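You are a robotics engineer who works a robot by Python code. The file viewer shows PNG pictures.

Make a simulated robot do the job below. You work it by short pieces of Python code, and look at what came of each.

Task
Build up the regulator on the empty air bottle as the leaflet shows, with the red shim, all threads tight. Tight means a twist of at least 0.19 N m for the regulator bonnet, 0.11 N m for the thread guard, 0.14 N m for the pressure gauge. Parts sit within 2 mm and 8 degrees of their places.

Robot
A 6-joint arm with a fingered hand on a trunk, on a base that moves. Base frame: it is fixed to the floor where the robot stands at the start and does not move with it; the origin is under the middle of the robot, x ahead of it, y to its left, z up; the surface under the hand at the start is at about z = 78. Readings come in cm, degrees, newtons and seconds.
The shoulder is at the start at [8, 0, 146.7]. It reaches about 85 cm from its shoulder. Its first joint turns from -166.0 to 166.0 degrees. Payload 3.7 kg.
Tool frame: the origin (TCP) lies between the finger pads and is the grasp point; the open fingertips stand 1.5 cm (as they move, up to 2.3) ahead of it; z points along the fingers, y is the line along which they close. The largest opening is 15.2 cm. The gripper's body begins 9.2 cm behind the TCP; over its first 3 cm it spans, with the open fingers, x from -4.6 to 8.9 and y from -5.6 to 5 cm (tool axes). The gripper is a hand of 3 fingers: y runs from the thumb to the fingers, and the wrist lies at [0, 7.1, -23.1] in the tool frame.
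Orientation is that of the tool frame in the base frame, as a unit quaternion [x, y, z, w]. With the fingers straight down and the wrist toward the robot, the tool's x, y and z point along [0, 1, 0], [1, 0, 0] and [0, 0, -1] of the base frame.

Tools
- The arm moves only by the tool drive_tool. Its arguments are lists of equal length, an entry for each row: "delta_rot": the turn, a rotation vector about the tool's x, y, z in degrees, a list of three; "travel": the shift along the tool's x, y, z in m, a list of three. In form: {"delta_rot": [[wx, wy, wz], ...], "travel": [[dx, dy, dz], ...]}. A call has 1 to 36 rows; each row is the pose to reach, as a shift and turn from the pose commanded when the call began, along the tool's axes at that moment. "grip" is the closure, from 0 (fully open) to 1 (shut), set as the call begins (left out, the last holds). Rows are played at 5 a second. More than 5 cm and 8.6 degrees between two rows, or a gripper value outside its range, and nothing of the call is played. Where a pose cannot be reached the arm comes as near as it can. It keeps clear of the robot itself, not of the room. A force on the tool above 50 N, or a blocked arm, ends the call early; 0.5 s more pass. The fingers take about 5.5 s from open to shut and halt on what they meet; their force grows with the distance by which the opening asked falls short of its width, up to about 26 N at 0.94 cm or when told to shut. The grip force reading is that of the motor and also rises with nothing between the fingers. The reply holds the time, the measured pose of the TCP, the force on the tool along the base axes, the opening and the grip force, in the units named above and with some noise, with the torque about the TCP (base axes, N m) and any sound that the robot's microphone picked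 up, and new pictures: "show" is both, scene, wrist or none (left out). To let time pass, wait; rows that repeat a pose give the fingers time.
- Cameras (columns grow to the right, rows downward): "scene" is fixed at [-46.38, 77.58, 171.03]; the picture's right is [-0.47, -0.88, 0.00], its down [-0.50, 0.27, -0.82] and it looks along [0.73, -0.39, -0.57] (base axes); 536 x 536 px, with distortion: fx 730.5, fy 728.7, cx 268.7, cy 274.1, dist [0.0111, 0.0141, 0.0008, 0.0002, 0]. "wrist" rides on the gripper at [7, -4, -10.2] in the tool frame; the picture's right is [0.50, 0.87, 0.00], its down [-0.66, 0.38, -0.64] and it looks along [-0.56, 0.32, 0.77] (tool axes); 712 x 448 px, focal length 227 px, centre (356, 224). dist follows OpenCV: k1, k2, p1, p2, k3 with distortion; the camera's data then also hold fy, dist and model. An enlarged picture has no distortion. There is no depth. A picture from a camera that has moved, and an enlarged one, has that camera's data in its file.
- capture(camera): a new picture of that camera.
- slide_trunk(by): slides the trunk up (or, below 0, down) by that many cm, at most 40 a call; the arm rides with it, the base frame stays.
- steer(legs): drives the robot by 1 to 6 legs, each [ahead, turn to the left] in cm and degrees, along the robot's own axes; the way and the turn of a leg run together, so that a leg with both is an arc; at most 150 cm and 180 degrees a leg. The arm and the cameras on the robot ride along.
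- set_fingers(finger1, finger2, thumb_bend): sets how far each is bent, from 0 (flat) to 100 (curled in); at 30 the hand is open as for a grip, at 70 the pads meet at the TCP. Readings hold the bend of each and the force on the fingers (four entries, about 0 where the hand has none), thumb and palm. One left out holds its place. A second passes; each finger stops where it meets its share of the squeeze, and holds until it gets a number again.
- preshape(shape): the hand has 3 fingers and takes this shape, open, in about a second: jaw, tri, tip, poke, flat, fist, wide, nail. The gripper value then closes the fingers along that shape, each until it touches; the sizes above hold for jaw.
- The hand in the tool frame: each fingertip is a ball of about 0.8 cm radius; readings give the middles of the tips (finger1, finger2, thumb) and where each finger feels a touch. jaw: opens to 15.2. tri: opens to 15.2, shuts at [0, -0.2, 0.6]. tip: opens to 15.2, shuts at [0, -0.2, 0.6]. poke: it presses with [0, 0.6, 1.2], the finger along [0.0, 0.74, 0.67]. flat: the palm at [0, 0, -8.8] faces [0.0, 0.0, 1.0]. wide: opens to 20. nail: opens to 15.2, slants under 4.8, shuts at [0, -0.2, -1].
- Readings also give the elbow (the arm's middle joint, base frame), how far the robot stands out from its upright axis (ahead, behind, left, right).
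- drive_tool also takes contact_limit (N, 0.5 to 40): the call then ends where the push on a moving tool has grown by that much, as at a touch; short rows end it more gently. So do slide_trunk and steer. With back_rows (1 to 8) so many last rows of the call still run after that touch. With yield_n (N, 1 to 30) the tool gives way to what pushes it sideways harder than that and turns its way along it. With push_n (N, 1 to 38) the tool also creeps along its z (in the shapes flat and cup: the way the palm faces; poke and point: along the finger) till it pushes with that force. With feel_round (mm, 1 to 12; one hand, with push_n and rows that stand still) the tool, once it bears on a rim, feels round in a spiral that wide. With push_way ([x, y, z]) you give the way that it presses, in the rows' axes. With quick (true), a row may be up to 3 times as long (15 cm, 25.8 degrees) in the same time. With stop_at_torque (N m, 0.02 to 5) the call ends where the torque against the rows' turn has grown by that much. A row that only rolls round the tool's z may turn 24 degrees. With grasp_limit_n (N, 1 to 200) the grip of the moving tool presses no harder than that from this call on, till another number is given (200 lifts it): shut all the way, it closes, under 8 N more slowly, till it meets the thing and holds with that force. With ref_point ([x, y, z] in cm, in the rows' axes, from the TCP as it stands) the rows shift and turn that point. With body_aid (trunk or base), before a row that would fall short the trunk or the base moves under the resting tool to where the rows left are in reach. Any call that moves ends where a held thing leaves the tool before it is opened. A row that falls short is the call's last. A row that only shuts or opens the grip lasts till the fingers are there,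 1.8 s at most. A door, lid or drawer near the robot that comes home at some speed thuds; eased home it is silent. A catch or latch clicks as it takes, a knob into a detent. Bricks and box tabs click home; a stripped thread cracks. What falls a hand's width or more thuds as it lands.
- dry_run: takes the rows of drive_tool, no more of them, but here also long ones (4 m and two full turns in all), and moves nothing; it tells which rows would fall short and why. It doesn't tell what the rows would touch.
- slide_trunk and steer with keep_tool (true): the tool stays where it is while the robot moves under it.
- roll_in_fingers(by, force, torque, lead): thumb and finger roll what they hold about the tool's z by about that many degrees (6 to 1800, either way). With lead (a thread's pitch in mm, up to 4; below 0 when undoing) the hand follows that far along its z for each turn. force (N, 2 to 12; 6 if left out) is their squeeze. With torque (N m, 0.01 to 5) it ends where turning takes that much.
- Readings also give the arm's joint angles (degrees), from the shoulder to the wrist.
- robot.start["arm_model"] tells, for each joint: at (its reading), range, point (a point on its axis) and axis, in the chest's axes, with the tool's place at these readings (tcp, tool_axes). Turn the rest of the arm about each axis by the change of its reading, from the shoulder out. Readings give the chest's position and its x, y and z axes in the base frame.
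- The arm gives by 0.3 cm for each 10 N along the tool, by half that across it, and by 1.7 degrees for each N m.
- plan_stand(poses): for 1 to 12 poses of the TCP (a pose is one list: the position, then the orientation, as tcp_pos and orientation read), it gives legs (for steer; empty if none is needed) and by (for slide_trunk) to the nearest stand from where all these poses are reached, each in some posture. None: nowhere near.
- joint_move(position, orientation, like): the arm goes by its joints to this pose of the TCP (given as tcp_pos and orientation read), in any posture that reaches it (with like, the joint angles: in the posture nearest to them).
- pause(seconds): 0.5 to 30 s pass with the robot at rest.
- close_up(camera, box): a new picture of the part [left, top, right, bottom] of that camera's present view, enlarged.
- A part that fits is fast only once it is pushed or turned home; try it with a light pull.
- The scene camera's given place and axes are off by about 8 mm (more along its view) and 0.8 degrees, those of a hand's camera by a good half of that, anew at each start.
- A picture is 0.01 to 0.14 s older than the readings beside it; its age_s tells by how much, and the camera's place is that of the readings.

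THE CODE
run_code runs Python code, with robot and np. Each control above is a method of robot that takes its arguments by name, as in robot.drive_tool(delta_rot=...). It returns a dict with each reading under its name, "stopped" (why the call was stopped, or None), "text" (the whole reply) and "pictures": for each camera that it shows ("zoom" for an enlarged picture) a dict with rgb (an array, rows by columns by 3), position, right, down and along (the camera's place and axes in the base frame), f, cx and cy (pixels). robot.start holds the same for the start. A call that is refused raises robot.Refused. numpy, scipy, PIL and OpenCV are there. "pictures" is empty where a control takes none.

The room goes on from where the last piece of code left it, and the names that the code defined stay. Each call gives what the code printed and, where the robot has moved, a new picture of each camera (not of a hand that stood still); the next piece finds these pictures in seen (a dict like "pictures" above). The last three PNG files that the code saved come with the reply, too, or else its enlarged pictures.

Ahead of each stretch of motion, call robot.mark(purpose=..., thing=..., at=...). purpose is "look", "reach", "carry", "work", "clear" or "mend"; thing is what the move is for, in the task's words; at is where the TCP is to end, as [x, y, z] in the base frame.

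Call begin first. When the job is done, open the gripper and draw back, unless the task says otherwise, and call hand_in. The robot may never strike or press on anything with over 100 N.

Request:
begin()

```text
The code runs in /workdir/runs/start0.
t: 0.0
tcp_pos: [56.26, 4.04, 98.73]
orientation: [0.707, 0.707, 0.0, 0.0]
force: [-0.4, 0.3, 0.8]
ft_torque: [0.02, -0.01, -0.03]
width: 15.2
grip_force: 0.0
shape: jaw
bend: [30.0, 30.0, 30.0]
finger forces: [0.0, 0.1, 0.1, 0.1, 0.1, 0.0]
fingertips: [[7.27, 4.19, 0.64], [-7.25, 4.12, 0.58], [-0.04, -8.41, 0.55]]
joint angles: [-4.3, 58.5, 0.0, 16.7, 3.0, -115.2, 4.6]
elbow: [38.71, 2.3, 131.84]
trunk travel left (down, up): [-82.7, 1.3]
robot x, y, heading: [0.13, 0.1, -0.3]
stands out: [68.5, 26.8, 30.4, 30.4]
chest position: [0.08, 0.04, 146.71]
chest axes: [[1.0, 0.0, 0.0], [0.0, 1.0, 0.0], [0.0, 0.0, 1.0]]
at 0 s; pictures: scene, wrist
```

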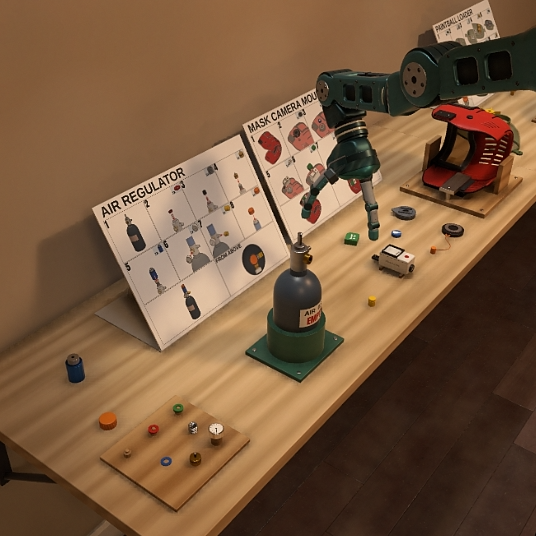

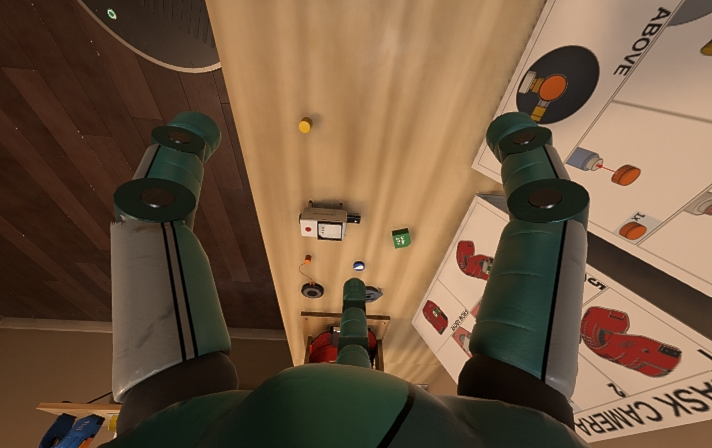

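```python
from PIL import Image
print(robot.start.keys())
print(robot.start['arm_model'])
def cu(cam, box, name):
    r = robot.close_up(camera=cam, box=box)
    p = r['pictures']['zoom']
    Image.fromarray(p['rgb']).save(name)
    print(name, p['rgb'].shape, {k:v for k,v in p.items() if k!='rgb'})
    return p
z1=cu('scene',[85,125,305,355],'a.png')
z2=cu('scene',[55,335,255,525],'b.png')
z3=cu('scene',[230,220,380,390],'c.png')
```

```text
dict_keys(['stopped', 'text', 't', 'tcp_pos', 'orientation', 'force', 'ft_torque', 'width', 'grip_force', 'shape', 'bend', 'finger forces', 'fingertips', 'joint angles', 'elbow', 'trunk travel left (down, up)', 'robot x, y, heading', 'stands out', 'chest position', 'chest axes', 'pictures', 'arm_model'])
{'at': [-4.26, 58.53, 0.0, 16.74, 3.03, -115.17, 4.55], 'range': [[-164.0, 164.0], [-66.0, 124.0], [0.0, 0.0], [2.0, 147.0], [-164.0, 164.0], [-115.0, 55.0], [-172.0, 172.0]], 'point': [[7.99, 0.0, 9.83], [7.99, 0.0, 0.01], [16.7, 0.65, -5.34], [38.85, 2.3, -14.82], [46.04, 2.83, -20.34], [63.2, 4.11, -24.86], [58.7, 4.11, -30.22]], 'axis': [[0.0, 0.0, -1.0], [0.0743, -0.9972, 0.0], [0.0, 0.0, 0.0], [0.0743, -0.9972, 0.0], [0.9645, 0.0719, -0.2542], [0.0608, -0.9968, -0.0511], [-0.6428, 0.0, -0.766]], 'slides': [False, False, False, False, False, False, False], 'tcp': [56.13, 4.11, -47.92], 'tool_axes': [[0.0, 1.0, 0.0001], [1.0, 0.0, 0.0], [0.0, 0.0001, -1.0]]}
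a.png (536, 536, 3) {'position': array([-46.38,  77.58, 171.03]), 'right': array([-0.4678, -0.8838,  0.    ]), 'down': array([-0.502 ,  0.2657, -0.823 ]), 'along': array([ 0.7274, -0.385 , -0.568 ]), 'f': 1698.6, 'cx': 439.1, 'cy': 347.4, 'age_s': 0.09}
b.png (536, 536, 3) {'position': array([-46.38,  77.58, 171.03]), 'right': array([-0.4678, -0.8838,  0.    ]), 'down': array([-0.502 ,  0.2657, -0.823 ]), 'along': array([ 0.7274, -0.385 , -0.568 ]), 'f': 1959.5, 'cx': 572.5, 'cy': -150.3, 'age_s': 0.09}
c.png (536, 536, 3) {'position': array([-46.38,  77.58, 171.03]), 'right': array([-0.4678, -0.8838,  0.    ]), 'down': array([-0.502 ,  0.2657, -0.823 ]), 'along': array([ 0.7274, -0.385 , -0.568 ]), 'f': 2298.4, 'cx': 153.7, 'cy': 170.5, 'age_s': 0.09}
at 0 s; pictures: a.png, b.png, c.png
```

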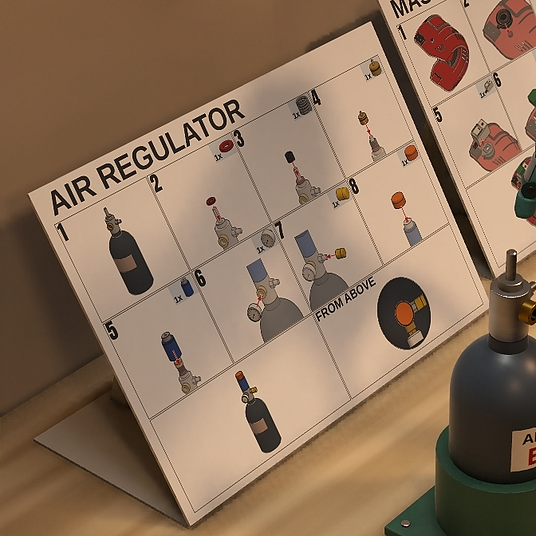

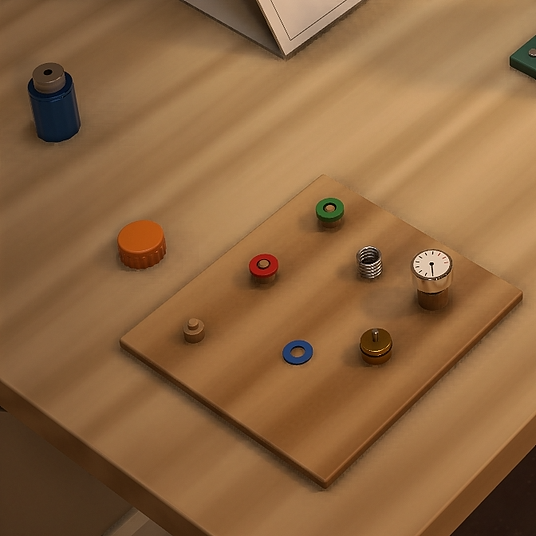

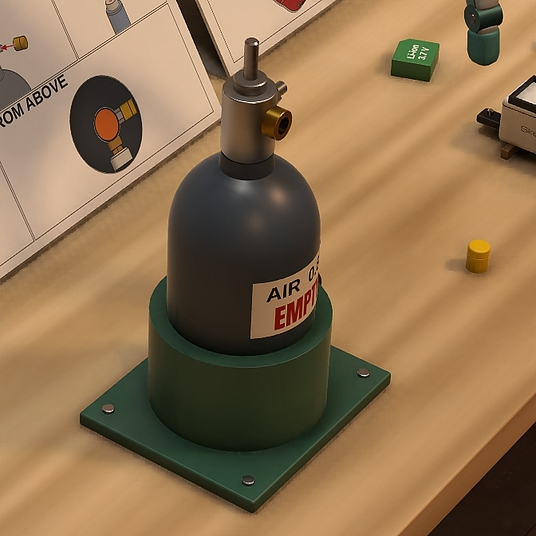

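```python
z1=cu('scene',[135,165,215,245],'a.png')
z2=cu('scene',[195,140,275,240],'b.png')
z3=cu('scene',[160,200,250,290],'c.png')
```

```text
a.png (536, 536, 3) {'position': array([-46.38,  77.58, 171.03]), 'right': array([-0.4678, -0.8838,  0.    ]), 'down': array([-0.502 ,  0.2657, -0.823 ]), 'along': array([ 0.7274, -0.385 , -0.568 ]), 'f': 4884.8, 'cx': 894.4, 'cy': 731.2, 'age_s': 0.09}
b.png (536, 536, 3) {'position': array([-46.38,  77.58, 171.03]), 'right': array([-0.4678, -0.8838,  0.    ]), 'down': array([-0.502 ,  0.2657, -0.823 ]), 'along': array([ 0.7274, -0.385 , -0.568 ]), 'f': 3903.0, 'cx': 447.9, 'cy': 718.4, 'age_s': 0.09}
c.png (536, 536, 3) {'position': array([-46.38,  77.58, 171.03]), 'right': array([-0.4678, -0.8838,  0.    ]), 'down': array([-0.502 ,  0.2657, -0.823 ]), 'along': array([ 0.7274, -0.385 , -0.568 ]), 'f': 4337.1, 'cx': 646.1, 'cy': 441.1, 'age_s': 0.09}
at 0 s; pictures: a.png, b.png, c.png
```

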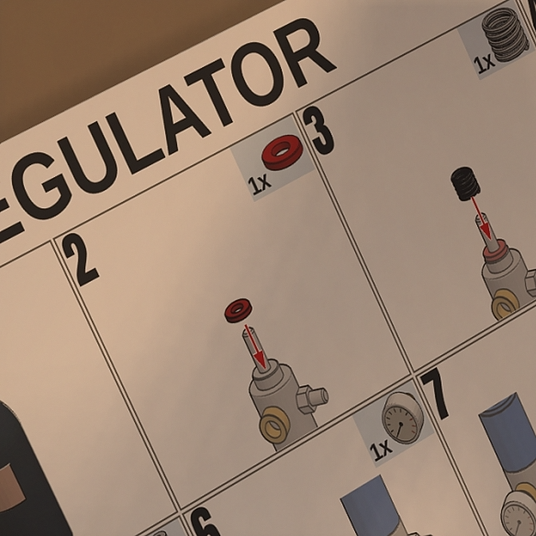

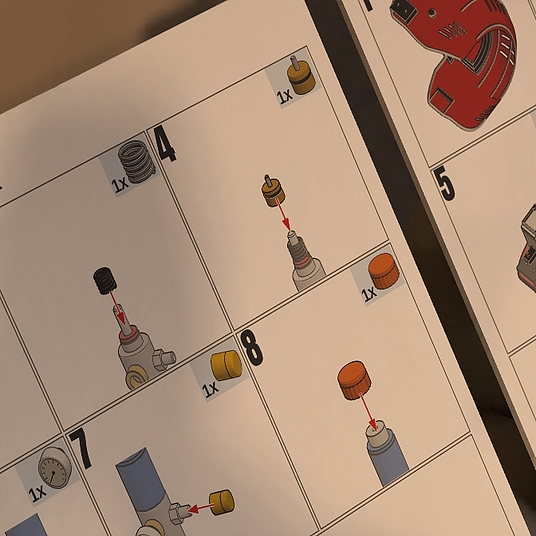

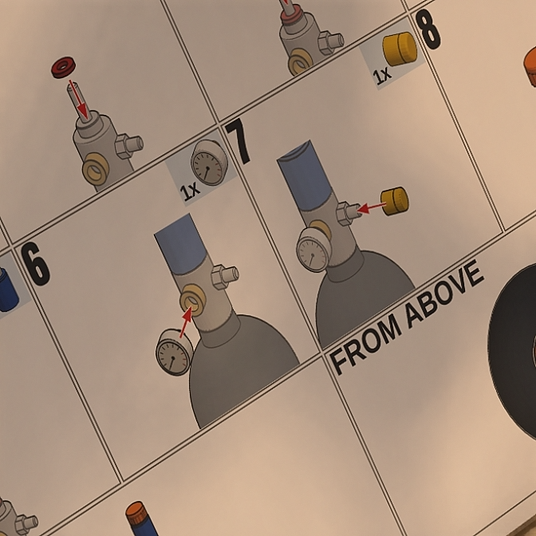

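```python
z1=cu('scene',[120,235,210,325],'a.png')
z2=cu('scene',[270,225,330,285],'b.png')
z3=cu('scene',[140,395,230,485],'c.png')
```

```text
a.png (536, 536, 3) {'position': array([-46.38,  77.58, 171.03]), 'right': array([-0.4678, -0.8838,  0.    ]), 'down': array([-0.502 ,  0.2657, -0.823 ]), 'along': array([ 0.7274, -0.385 , -0.568 ]), 'f': 4341.0, 'cx': 883.8, 'cy': 232.7, 'age_s': 0.09}
b.png (536, 536, 3) {'position': array([-46.38,  77.58, 171.03]), 'right': array([-0.4678, -0.8838,  0.    ]), 'down': array([-0.502 ,  0.2657, -0.823 ]), 'along': array([ 0.7274, -0.385 , -0.568 ]), 'f': 6508.6, 'cx': -11.1, 'cy': 438.4, 'age_s': 0.09}
c.png (536, 536, 3) {'position': array([-46.38,  77.58, 171.03]), 'right': array([-0.4678, -0.8838,  0.    ]), 'down': array([-0.502 ,  0.2657, -0.823 ]), 'along': array([ 0.7274, -0.385 , -0.568 ]), 'f': 4352.9, 'cx': 766.2, 'cy': -721.5, 'age_s': 0.09}
at 0 s; pictures: a.png, b.png, c.png
```

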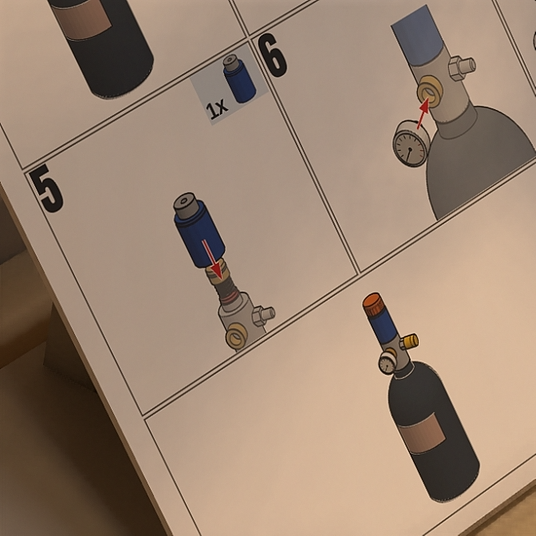

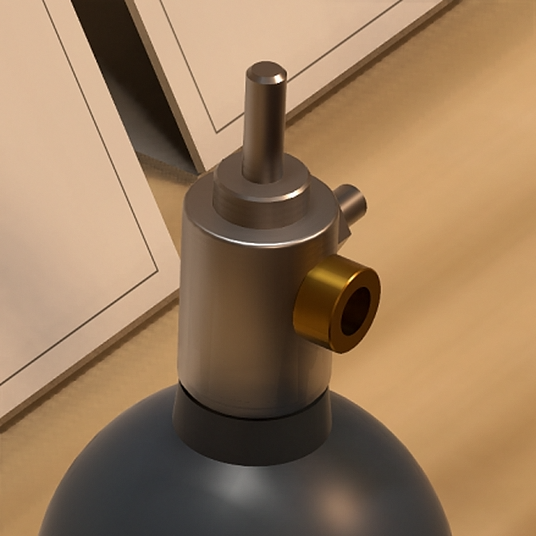

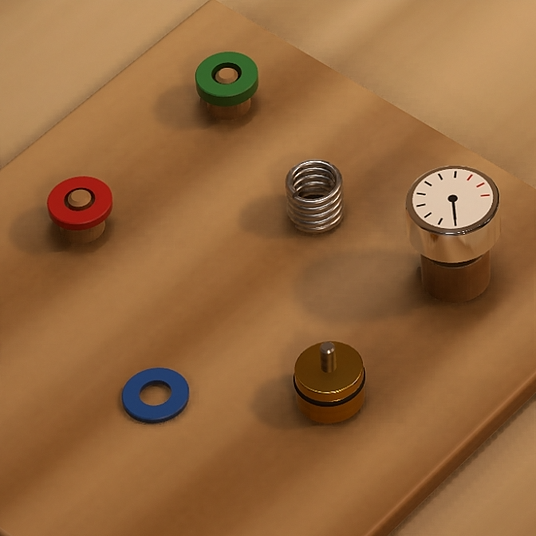

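```python
import cv2
from scipy.spatial.transform import Rotation as Rot
S0=robot.start['pictures']['scene']; W0=robot.start['pictures']['wrist']
print({k:v for k,v in S0.items() if k!='rgb'})
print({k:v for k,v in W0.items() if k!='rgb'})
def ray(p,u,v):
    if 'dist' in p and p['dist'] is not None:
        K=np.array([[p['f'],0,p['cx']],[0,p.get('fy',p['f']),p['cy']],[0,0,1]],float)
        xy=cv2.undistortPoints(np.array([[[u,v]]],float),K,np.array(p['dist'],float))[0,0]
    else:
        xy=[(u-p['cx'])/p['f'],(v-p['cy'])/p['f']]
    d=np.array(p['right'])*xy[0]+np.array(p['down'])*xy[1]+np.array(p['along'])
    return np.array(p['position'],float), d/np.linalg.norm(d)
def onz(p,u,v,z):
    o,d=ray(p,u,v); return o+d*(z-o[2])/d[2]
zb=z3; zr=z2
for n,(u,v,z) in dict(red=(80,198,80.5),spring=(314,215,78.8),piston=(329,400,78.8),gauge=(455,275,78.8),blue=(155,393,78.9),green=(227,75,80.5)).items():
    print(n,onz(zb,u,v,z).round(2))
for n,(u,v,z) in dict(bonnet=(76,376,78),guard=(108,424,78),ycap=(372,303,78),b1=(246,352,78.5),b2=(300,380,78.5),b3=(343,340,78.5),e1=(140,536,78),e2=(536,205,78),l1=(162,351,78),l2=(288,259,78),l3=(92,208,100),).items():
    print(n,onz(S0,u,v,z).round(2))
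z1=cu('scene',[50,345,140,435],'a.png')
z2=cu('scene',[345,270,405,330],'b.png')
z3=cu('wrist',[265,85,345,165],'c.png')
```

```text
{'position': array([-46.38,  77.58, 171.03]), 'right': array([-0.4678, -0.8838,  0.    ]), 'down': array([-0.502 ,  0.2657, -0.823 ]), 'along': array([ 0.7274, -0.385 , -0.568 ]), 'f': 730.5, 'cx': 268.7, 'cy': 274.1, 'fy': 728.7, 'dist': array([0.0111, 0.0141, 0.0008, 0.0002, 0.    ]), 'model': 'radial', 'age_s': 0.09}
{'position': array([ 52.04,  11.13, 108.98]), 'right': array([8.659e-01, 5.003e-01, 5.000e-04]), 'down': array([ 0.3827, -0.663 ,  0.6434]), 'along': array([ 0.3222, -0.5569, -0.7655]), 'f': 227.3, 'cx': 356.0, 'cy': 224.0, 'age_s': 0.083}
red [38.45 54.45 80.5 ]
spring [36.31 48.36 78.8 ]
piston [29.89 50.65 78.8 ]
gauge [32.38 45.76 78.8 ]
blue [32.24 54.76 78.9 ]
green [40.99 48.99 80.5 ]
bonnet [59.96 61.91 78.  ]
guard [45.4  60.38 78.  ]
ycap [52.96  0.23 78.  ]
b1 [50.71 31.15 78.5 ]
b2 [39.01 25.87 78.5 ]
b3 [45.01 12.64 78.5 ]
e1 [21.51 63.08 78.  ]
e2 [ 68.32 -61.57  78.  ]
l1 [59.15 45.19 78.  ]
l2 [76.11  7.7  78.  ]
l3 [ 81.19  49.44 100.  ]
a.png (536, 536, 3) {'position': array([-46.38,  77.58, 171.03]), 'right': array([-0.4678, -0.8838,  0.    ]), 'down': array([-0.502 ,  0.2657, -0.823 ]), 'along': array([ 0.7274, -0.385 , -0.568 ]), 'f': 4345.0, 'cx': 1299.8, 'cy': -422.0, 'age_s': 0.09}
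b.png (536, 536, 3) {'position': array([-46.38,  77.58, 171.03]), 'right': array([-0.4678, -0.8838,  0.    ]), 'down': array([-0.502 ,  0.2657, -0.823 ]), 'along': array([ 0.7274, -0.385 , -0.568 ]), 'f': 6508.6, 'cx': -678.7, 'cy': 36.6, 'age_s': 0.09}
c.png (448, 712, 3) {'position': array([ 52.04,  11.13, 108.98]), 'right': array([8.659e-01, 5.003e-01, 5.000e-04]), 'down': array([ 0.3827, -0.663 ,  0.6434]), 'along': array([ 0.3222, -0.5569, -0.7655]), 'f': 1272.8, 'cx': 641.6, 'cy': 778.4, 'age_s': 0.083}
at 0 s; pictures: a.png, b.png, c.png
```

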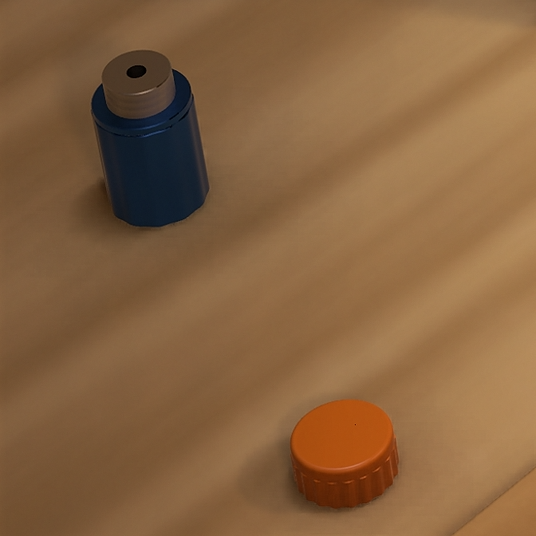

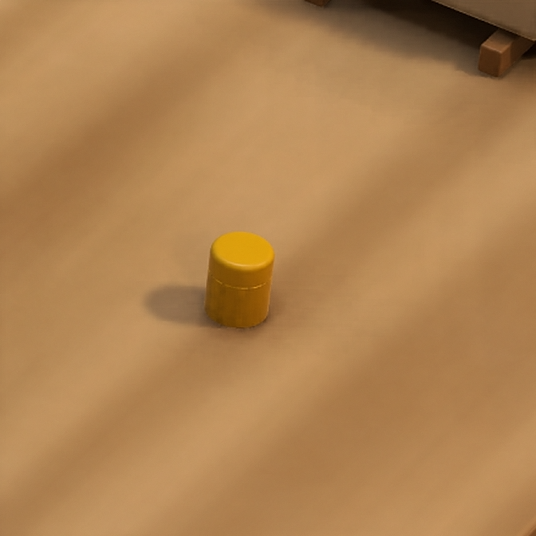

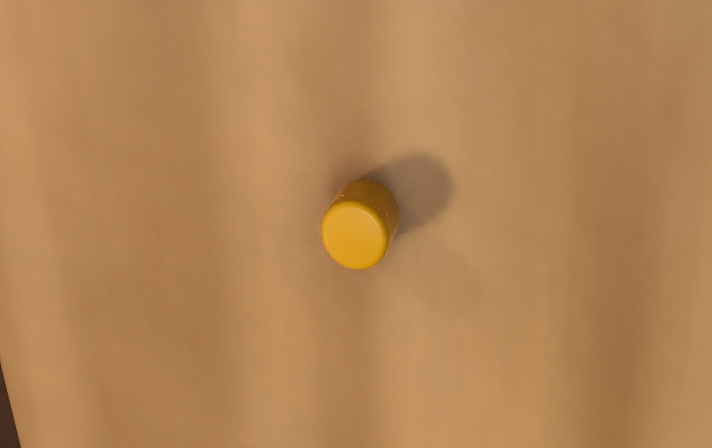

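```python
r=robot.capture(camera='wrist')
print(r['text']); print(r.keys())
for i in range(4):
    r=robot.capture(camera='wrist'); p=r['pictures']['wrist']; print(p['position'],p['right'],p['along'])
print([m for m in dir(robot) if not m.startswith('_')])
import inspect
for m in dir(robot):
    if not m.startswith('_') and callable(getattr(robot,m)):
        try: print(m, inspect.signature(getattr(robot,m)))
        except Exception as e: print(m,e)
```

```text
taken
dict_keys(['stopped', 'text', 'taken', 'pictures'])
[ 52.04  11.13 108.98] [8.659e-01 5.003e-01 5.000e-04] [ 0.3222 -0.5569 -0.7655]
[ 52.04  11.13 108.98] [8.659e-01 5.003e-01 5.000e-04] [ 0.3222 -0.5569 -0.7655]
[ 52.04  11.13 108.98] [8.659e-01 5.003e-01 5.000e-04] [ 0.3222 -0.5569 -0.7655]
[ 52.04  11.13 108.98] [8.659e-01 5.003e-01 5.000e-04] [ 0.3222 -0.5569 -0.7655]
['Refused', 'start']
Refused no signature found for builtin type <class '__main__.Refused'>
at 0 s; pictures: none, as the robot has not moved
```

```python
zs1=cu('scene',[290,155,390,255],'a.png')
zw1=cu('wrist',[110,90,300,210],'b.png')
zw2=cu('wrist',[430,90,620,210],'c.png')
```

```text
a.png (536, 536, 3) {'position': array([-46.38,  77.58, 171.03]), 'right': array([-0.4678, -0.8838,  0.    ]), 'down': array([-0.502 ,  0.2657, -0.823 ]), 'along': array([ 0.7274, -0.385 , -0.568 ]), 'f': 3906.3, 'cx': -113.2, 'cy': 638.5, 'age_s': 0.09}
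b.png (448, 712, 3) {'position': array([ 52.04,  11.13, 108.98]), 'right': array([8.659e-01, 5.003e-01, 5.000e-04]), 'down': array([ 0.3827, -0.663 ,  0.6434]), 'along': array([ 0.3222, -0.5569, -0.7655]), 'f': 848.5, 'cx': 919.7, 'cy': 500.3, 'age_s': 0.083}
c.png (448, 712, 3) {'position': array([ 52.04,  11.13, 108.98]), 'right': array([8.659e-01, 5.003e-01, 5.000e-04]), 'down': array([ 0.3827, -0.663 ,  0.6434]), 'along': array([ 0.3222, -0.5569, -0.7655]), 'f': 848.5, 'cx': -274.9, 'cy': 500.3, 'age_s': 0.083}
at 0 s; pictures: a.png, b.png, c.png
```

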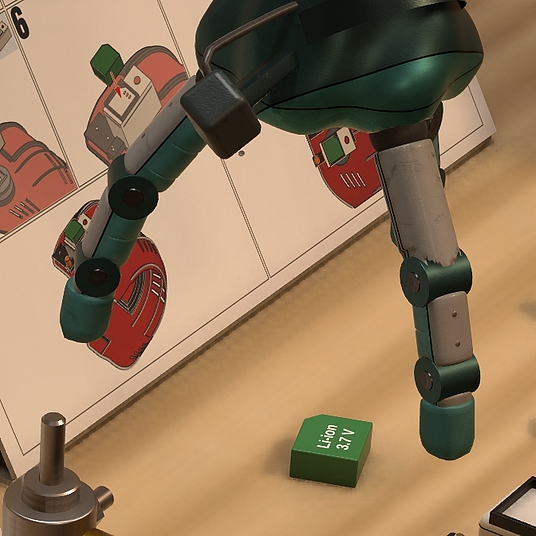

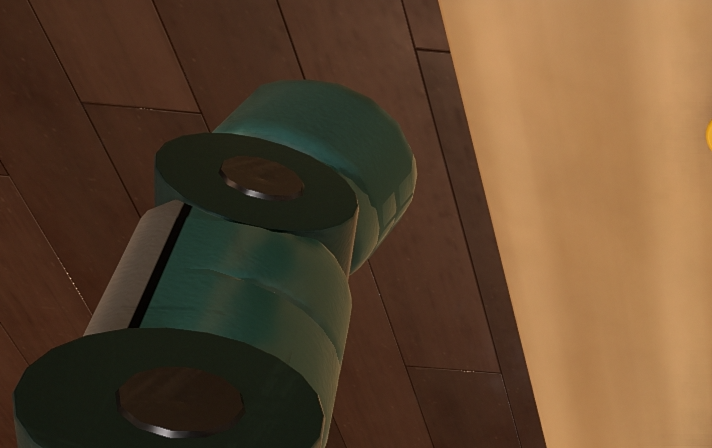

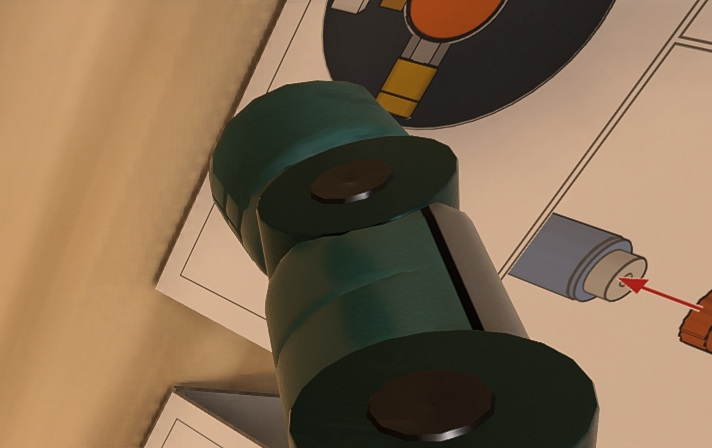

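```python
import time, pickle
from scipy.optimize import least_squares
np.set_printoptions(suppress=True, precision=3, linewidth=150)
AM=robot.start['arm_model']
AT=np.array(AM['at']);PT=np.array(AM['point']);AX=np.array(AM['axis']);RG=np.array(AM['range'])
def fk(q, pts=False):
    R=np.eye(3); t=np.zeros(3); P=[]
    for i in range(7):
        P.append(R@PT[i]+t)
        if i==2: continue
        Ri=Rot.from_rotvec(AX[i]/np.linalg.norm(AX[i])*np.radians(q[i]-AT[i])).as_matrix()
        ti=PT[i]-Ri@PT[i]
        t=R@ti+t; R=R@Ri
    p=R@np.array(AM['tcp'])+t; Rt=R@np.array(AM['tool_axes']).T
    return (p,Rt,np.array(P)) if pts else (p,Rt)
print(fk(AT))
def mosaic(cam, scale, region=None):
    Wd,Ht=(712,448) if cam=='wrist' else (536,536)
    if region is None: region=[0,0,Wd,Ht]
    bw,bh=Wd/scale,Ht/scale
    nx=int(np.ceil((region[2]-region[0])/bw-1e-6)); ny=int(np.ceil((region[3]-region[1])/bh-1e-6))
    tiles=[]
    for j in range(ny):
        for i in range(nx):
            l=min(region[0]+i*bw,Wd-bw); t=min(region[1]+j*bh,Ht-bh)
            tiles.append(robot.close_up(camera=cam,box=[l,t,l+bw,t+bh])['pictures']['zoom'])
    return tiles
t0=time.time()
TW0=mosaic('wrist',4); print(time.time()-t0)
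print([(t['f'],t['cx'],t['cy']) for t in TW0])
TS0=mosaic('scene',4); print(time.time()-t0)
print([(t['f'],t['cx'],t['cy']) for t in TS0])
def stitch(tiles,f=None):
    f=f or tiles[0]['f']
    xs=[];ys=[]
    for t in tiles:
        h,w=t['rgb'].shape[:2]
        xs+=[-t['cx']/t['f'],(w-t['cx'])/t['f']]; ys+=[-t['cy']/t['f'],(h-t['cy'])/t['f']]
    cx=-min(xs)*f; cy=-min(ys)*f; W=int(round((max(xs)-min(xs))*f)); H=int(round((max(ys)-min(ys))*f))
    out=np.zeros((H,W,3),np.uint8)
    for t in tiles:
        s=f/t['f']
        # pixel centres at +0.5
        M=np.array([[s,0,cx-s*t['cx']+0.5*s-0.5],[0,s,cy-s*t['cy']+0.5*s-0.5]])
        im=cv2.warpAffine(t['rgb'],M,(W,H),flags=cv2.INTER_LINEAR,borderMode=cv2.BORDER_REPLICATE)
        m=cv2.warpAffine(np.ones(t['rgb'].shape[:2],np.uint8),M,(W,H),flags=cv2.INTER_NEAREST)
        out[m>0]=im[m>0]
    p={k:tiles[0][k] for k in ('position','right','down','along')}; p.update(rgb=out,f=f,cx=cx,cy=cy)
    return p
MW0=stitch(TW0); MS0=stitch(TS0,730.5*4)
Image.fromarray(MW0['rgb']).resize((1424,896)).save('a.png'); Image.fromarray(MS0['rgb']).resize((1400,1400)).save('b.png')
print(MW0['rgb'].shape,MS0['rgb'].shape,MW0['cx'],MW0['cy'],MS0['cx'],MS0['cy'])
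```

```text
(array([ 56.13,   4.11, -47.92]), array([[ 0.,  1.,  0.],
       [ 1.,  0.,  0.],
       [ 0.,  0., -1.]]))
9.23323655128479
[(909.1, 1424.0, 896.0), (909.1, 712.0, 896.0), (909.1, 0.0, 896.0), (909.1, -712.0, 896.0), (909.1, 1424.0, 448.0), (909.1, 712.0, 448.0), (909.1, 0.0, 448.0), (909.1, -712.0, 448.0), (909.1, 1424.0, 0.0), (909.1, 712.0, 0.0), (909.1, 0.0, 0.0), (909.1, -712.0, 0.0), (909.1, 1424.0, -448.0), (909.1, 712.0, -448.0), (909.1, 0.0, -448.0), (909.1, -712.0, -448.0)]
18.247403383255005
[(2920.6, 1072.9, 1096.9), (2918.9, 538.4, 1096.9), (2918.9, 3.2, 1096.9), (2918.9, -530.7, 1096.2), (2917.1, 1072.4, 560.5), (2913.5, 537.9, 560.2), (2913.5, 3.6, 560.2), (2917.1, -530.8, 560.5), (2917.1, 1072.2, 24.5), (2915.3, 538.1, 24.5), (2915.3, 3.5, 24.5), (2917.1, -530.7, 24.5), (2924.2, 1073.4, -511.7), (2926.1, 538.9, -513.1), (2924.2, 2.9, -512.6), (2924.2, -531.6, -511.7)]
(1792, 2848, 3) (2146, 2143, 3) 1424.0 896.0 1074.2013643687224 1098.0649559765666
at 0 s; pictures: a.png, b.png
```

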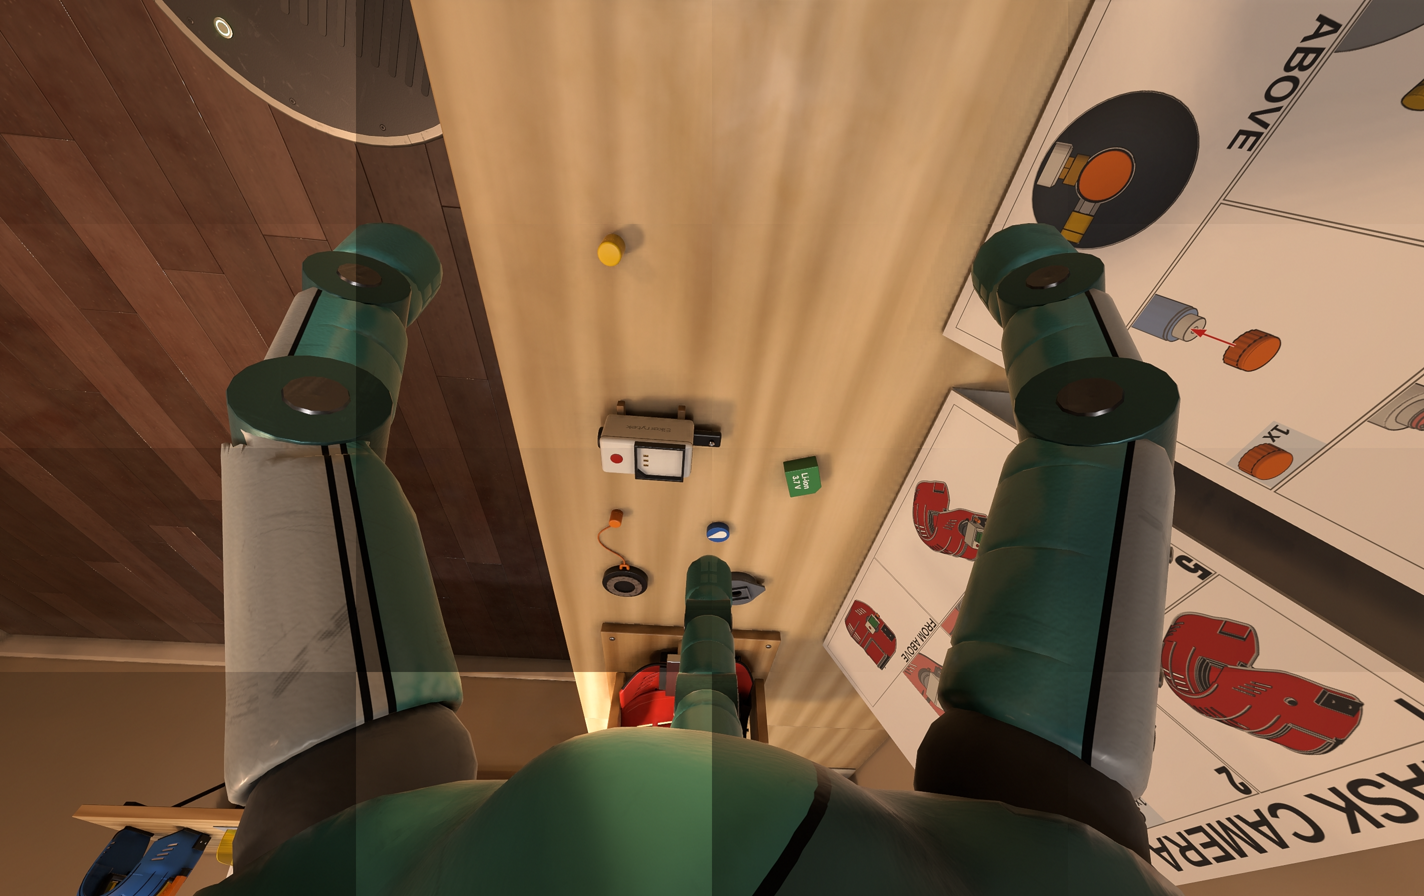

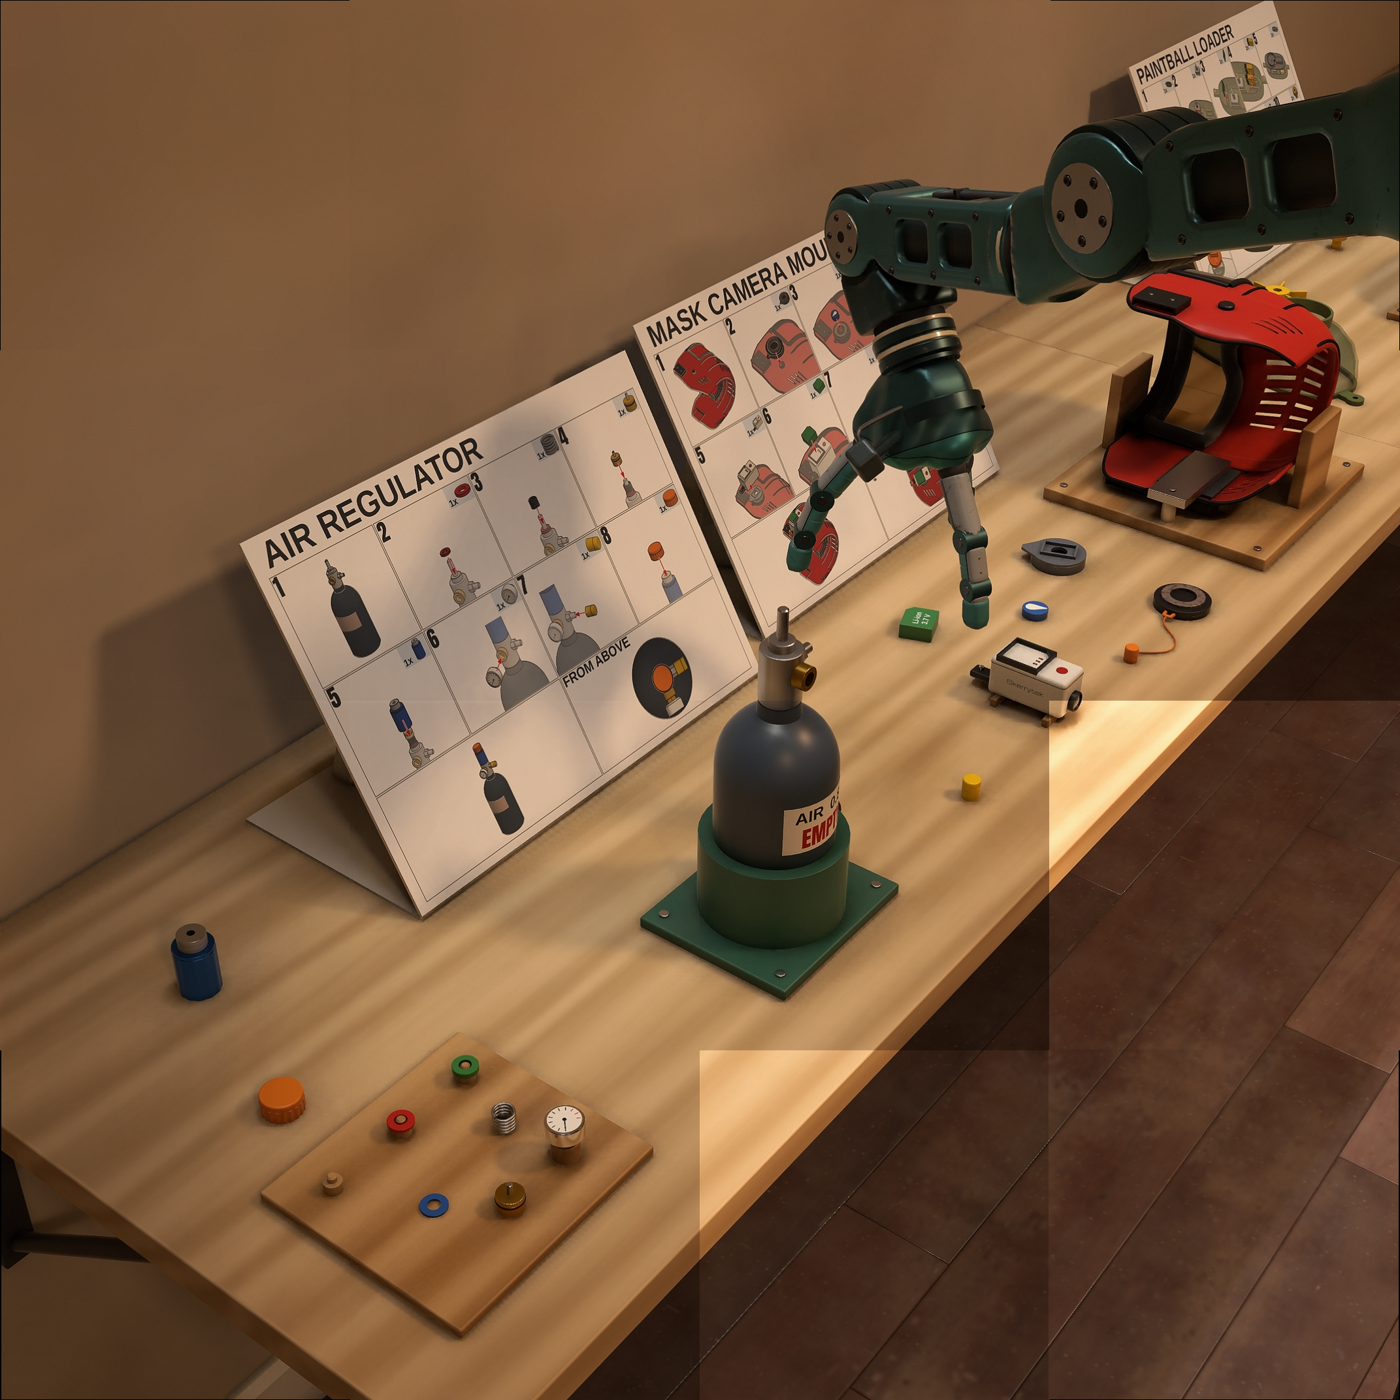

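```python
CAMP=np.array([7.0148,-4.05,-10.2])
def camR(p): 
    M=np.array([p['right'],p['down'],p['along']],float).T
    U,_,Vt=np.linalg.svd(M); return U@Vt
Rt0=np.array(AM['tool_axes']).T
print('cam in tool', Rt0.T@(W0['position']-np.array([56.13,4.11,98.78])), '\n', Rt0.T@camR(W0))
def proj(p,X):
    X=np.atleast_2d(X); c=(X-p['position'])@camR(p)
    return np.stack([p['cx']+p['f']*c[:,0]/c[:,2],p['cy']+p['f']*c[:,1]/c[:,2]],1)
def crop(p,u,v,r,s=4,marks=()):
    # enlarged crop about (u,v), continuous coords
    M=np.array([[s,0,-s*(u-r)+0.5*s-0.5],[0,s,-s*(v-r)+0.5*s-0.5]])
    im=cv2.warpAffine(p['rgb'],M,(int(2*r*s),int(2*r*s)),flags=cv2.INTER_CUBIC)
    c=int(r*s); 
    for a,b in (((c-14,c),(c-5,c)),((c+5,c),(c+14,c)),((c,c-14),(c,c-5)),((c,c+5),(c,c+14))): cv2.line(im,a,b,(0,255,255),1)
    return im
pairs=[((956,328),(751,668)),((823,640),(999,469)),((609,252),(972,780)),((616,459),(1062,671)),((615,521),(1131,648)),((612,638),(1257,548)),((768,646),(1061,488)),((1222,202),(625,629))]
ks=np.array([2143/1400,2146/1400])
rows=[np.hstack([crop(MW0,a[0]*2,a[1]*2,25) for a,b in pairs]),np.hstack([crop(MS0,b[0]*ks[0],b[1]*ks[1],25) for a,b in pairs])]
Image.fromarray(np.vstack(rows)).save('a.png')
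tips=np.array([[7.27,4.2,.6],[0,-8.4,.6]])@Rt0.T+np.array([56.13,4.11,98.78])
print(proj(zs1,tips), proj(zs1,W0['position']))
```

```text
cam in tool [  7.021  -4.09  -10.199] 
 [[ 0.5   -0.663 -0.557]
 [ 0.866  0.383  0.322]
 [-0.    -0.643  0.765]]
[[119.031 335.589]
 [478.154 445.905]] [[261.116 166.602]]
at 0 s; pictures: a.png
```

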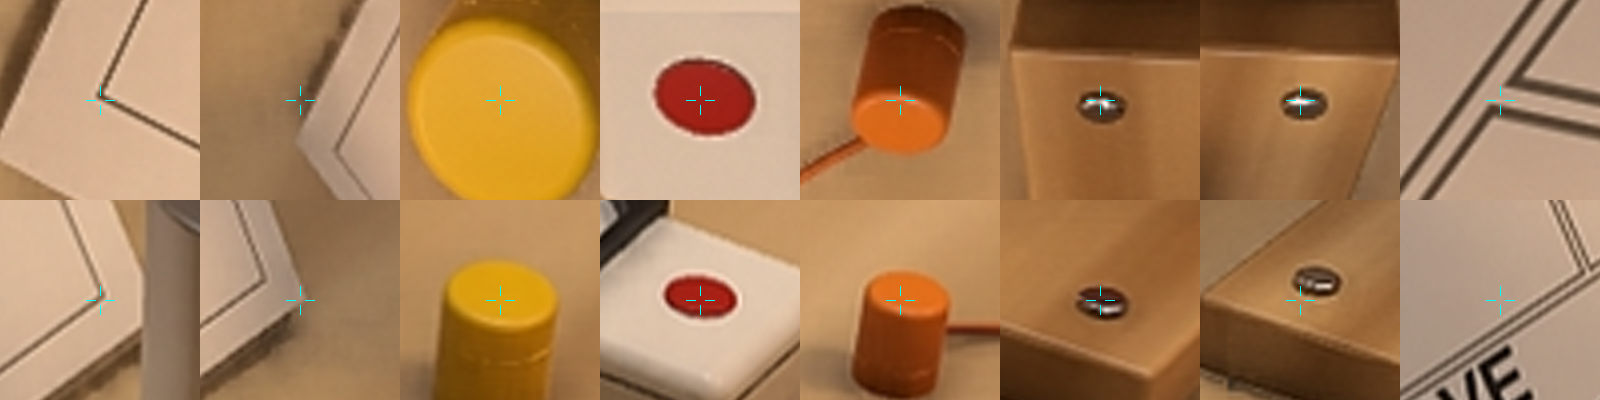

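```python
offW=[(100,95),(137,149),(103,112),(105,97),(100,124),(102,106),(104,104),(108,82)]
offS=[(102,95),(64,82),(102,93),(101,97),(106,94),(102,102),(117,82),(85,71)]
OW=np.array([np.array(a)*2+(np.array(o)-100)/4 for (a,b),o in zip(pairs,offW)])
OS=np.array([np.array(b)*ks+(np.array(o)-100)/4 for (a,b),o in zip(pairs,offS)])
OS[-1]=np.array(pairs[-1][1])*ks+(np.array([192,67])-100)/4
def corr(p,d):
    R=camR(p); R2=R@Rot.from_rotvec(np.radians(d[3:])).as_matrix()
    q=dict(p); q['position']=np.array(p['position'])+R@d[:3]; q['right'],q['down'],q['along']=R2.T; return q
def tri(obs):
    A=np.zeros((3,3));b=np.zeros(3)
    for p,u,v in obs:
        o,d=ray(p,u,v); M=np.eye(3)-np.outer(d,d); A+=M; b+=M@o
    return np.linalg.solve(A,b)
X0=np.array([tri([(MW0,*a),(MS0,*b)]) for a,b in zip(OW,OS)]); print(X0)
def res(x):
    dw,ds=x[:6],x[6:12]; X=x[12:].reshape(-1,3)
    r=[(proj(corr(MW0,dw),X)-OW).ravel()/0.7,(proj(corr(MS0,ds),X)-OS).ravel()/0.7,dw/[.3,.3,.3,.35,.35,.35],ds/[.5,.5,.9,.6,.6,.6],
       (proj(corr(zs1,ds),tips)-[[86,318],[447,433]]).ravel()/4,[(X[5,2]-X[6,2])/.05,(X[0,2]-X[1,2])/.05]]
    return np.concatenate(r)
s=least_squares(res,np.r_[np.zeros(12),X0.ravel()]); DW,DS=s.x[:6],s.x[6:12]; print(DW,DS,s.cost); print(s.x[12:].reshape(-1,3))
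Sc=corr(MS0,DS)
for n,(u,v,z) in dict(s1=(664,913,78.9),s2=(781,973,78.9),s3=(876,884,78.9),e1=(364,1400,78),e2=(1400,540,78),bonnet=(199,985,78),guard=(283,1107,78),red=(400,1119,80.3),spring=(504,1126,78.6),piston=(510,1205,78.6),gauge=(566,1154,78.6),l1=(422,918,78),ycap=(971,795,78)).items():
    print(n,onz(Sc,u*ks[0],v*ks[1],z).round(2))
```

```text
[[ 74.223   8.079  79.746]
 [ 90.438 -27.643  83.299]
 [ 51.205   1.161  80.96 ]
 [ 56.992 -11.157  84.081]
 [ 60.554 -21.608  81.162]
 [ 68.919 -43.171  80.813]
 [ 85.397 -32.602  82.389]
 [ 74.633  18.837  86.831]]
[ 0.099  0.285 -0.149 -0.033 -0.246  0.012] [ 0.211  0.202  0.354 -0.182  0.417 -0.357] 3.0788216076950308
[[ 74.077   7.345  79.233]
 [ 95.881 -33.619  79.228]
 [ 51.033   0.084  79.851]
 [ 57.391 -13.189  82.499]
 [ 61.131 -24.076  79.523]
 [ 69.597 -45.992  79.513]
 [ 88.65  -37.258  79.52 ]
 [ 73.753  18.271  87.02 ]]
s1 [48.78 28.85 78.9 ]
s2 [39.22 24.47 78.9 ]
s3 [44.43 13.25 78.9 ]
e1 [20.35 62.27 78.  ]
e2 [ 66.38 -61.84  78.  ]
bonnet [57.9  60.99 78.  ]
guard [43.92 59.38 78.  ]
red [37.26 53.57 80.3 ]
spring [35.16 47.41 78.6 ]
piston [28.97 49.66 78.6 ]
gauge [31.15 44.86 78.6 ]
l1 [57.42 44.46 78.  ]
ycap [51.26 -0.17 78.  ]
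at 0 s; pictures: none, as the robot has not moved
```

```python
def circ(c,n,r,N=72,a0=0,a1=360):
    n=np.array(n,float); n/=np.linalg.norm(n)
    a=np.array([1.,0,0]) if abs(n[2])>0.9 else np.array([0,0,1.])
    a=a-n*(a@n); a/=np.linalg.norm(a); b=np.cross(n,a)
    t=np.radians(np.linspace(a0,a1,N)); return np.array(c)+r*(np.outer(np.cos(t),a)+np.outer(np.sin(t),b))
def overlay(p,curves,name=None,s=2,col=(0,255,255),dots=True):
    im=cv2.resize(p['rgb'],None,fx=s,fy=s,interpolation=cv2.INTER_CUBIC)
    for C in curves:
        uv=proj(p,C)*s-0.5
        for a in uv:
            if np.all(np.abs(a)<1e4): cv2.circle(im,(int(round(a[0]*16)),int(round(a[1]*16))),12,col,-1,cv2.LINE_AA,4)
    if name: Image.fromarray(im).save(name)
    return im
def onaxis(p,u,v,c,ax=(0,0,1)):
    o,d=ray(p,u,v); ax=np.array(ax,float); c=np.array(list(c)+[0]*(3-len(c)),float)
    t=np.linalg.lstsq(np.stack([d,-ax],1),c-o,rcond=None)[0]; return o+d*t[0]
Z=corr(zr,DS)
for n,uv in dict(top=(266,70),boss=(262,176),sh=(261,207)).items(): print(n,onaxis(Z,*uv,(46.6,21.05)))
B=onaxis(Z,262,176,(46.6,21.05)); dep=(B-Z['position'])@Z['along']; k=dep/Z['f']; print(k,41*k,96*k,157*k)
ng=np.array([np.cos(np.radians(204.8)),np.sin(np.radians(204.8)),0]); nn=np.cross([0,0,1],ng); print(ng,nn)
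def onplane(p,u,v,c,n):
    o,d=ray(p,u,v); return o+d*((np.array(c)-o)@n)/(d@n)
G=onplane(Z,356,310,B,nn); print('port',G,(G-B)@ng)
N_=onplane(Z,352,200,B,ng); print('nip',N_,(N_-B)@nn)
top=onaxis(Z,266,70,B[:2]); sh=onaxis(Z,261,209,B[:2])
overlay(Z,[circ(B,[0,0,1],48*k),circ(top,[0,0,1],15*k),circ(sh,[0,0,1],78*k),circ(G,ng,0.95),circ(G,ng,0.52),circ(N_,nn,0.4)],'a.png')
```

```text
top [ 46.582  21.02  104.113]
boss [ 46.58   21.017 101.662]
sh [ 46.578  21.013 100.935]
0.019738891388059232 0.8092945469104285 1.8949335732536863 3.0990059479252996
[-0.908 -0.419  0.   ] [ 0.419 -0.908  0.   ]
port [44.436 20.027 99.452] 2.361279884915568
nip [47.961 18.029 99.434] 3.291993659296135
at 0 s; pictures: a.png
```

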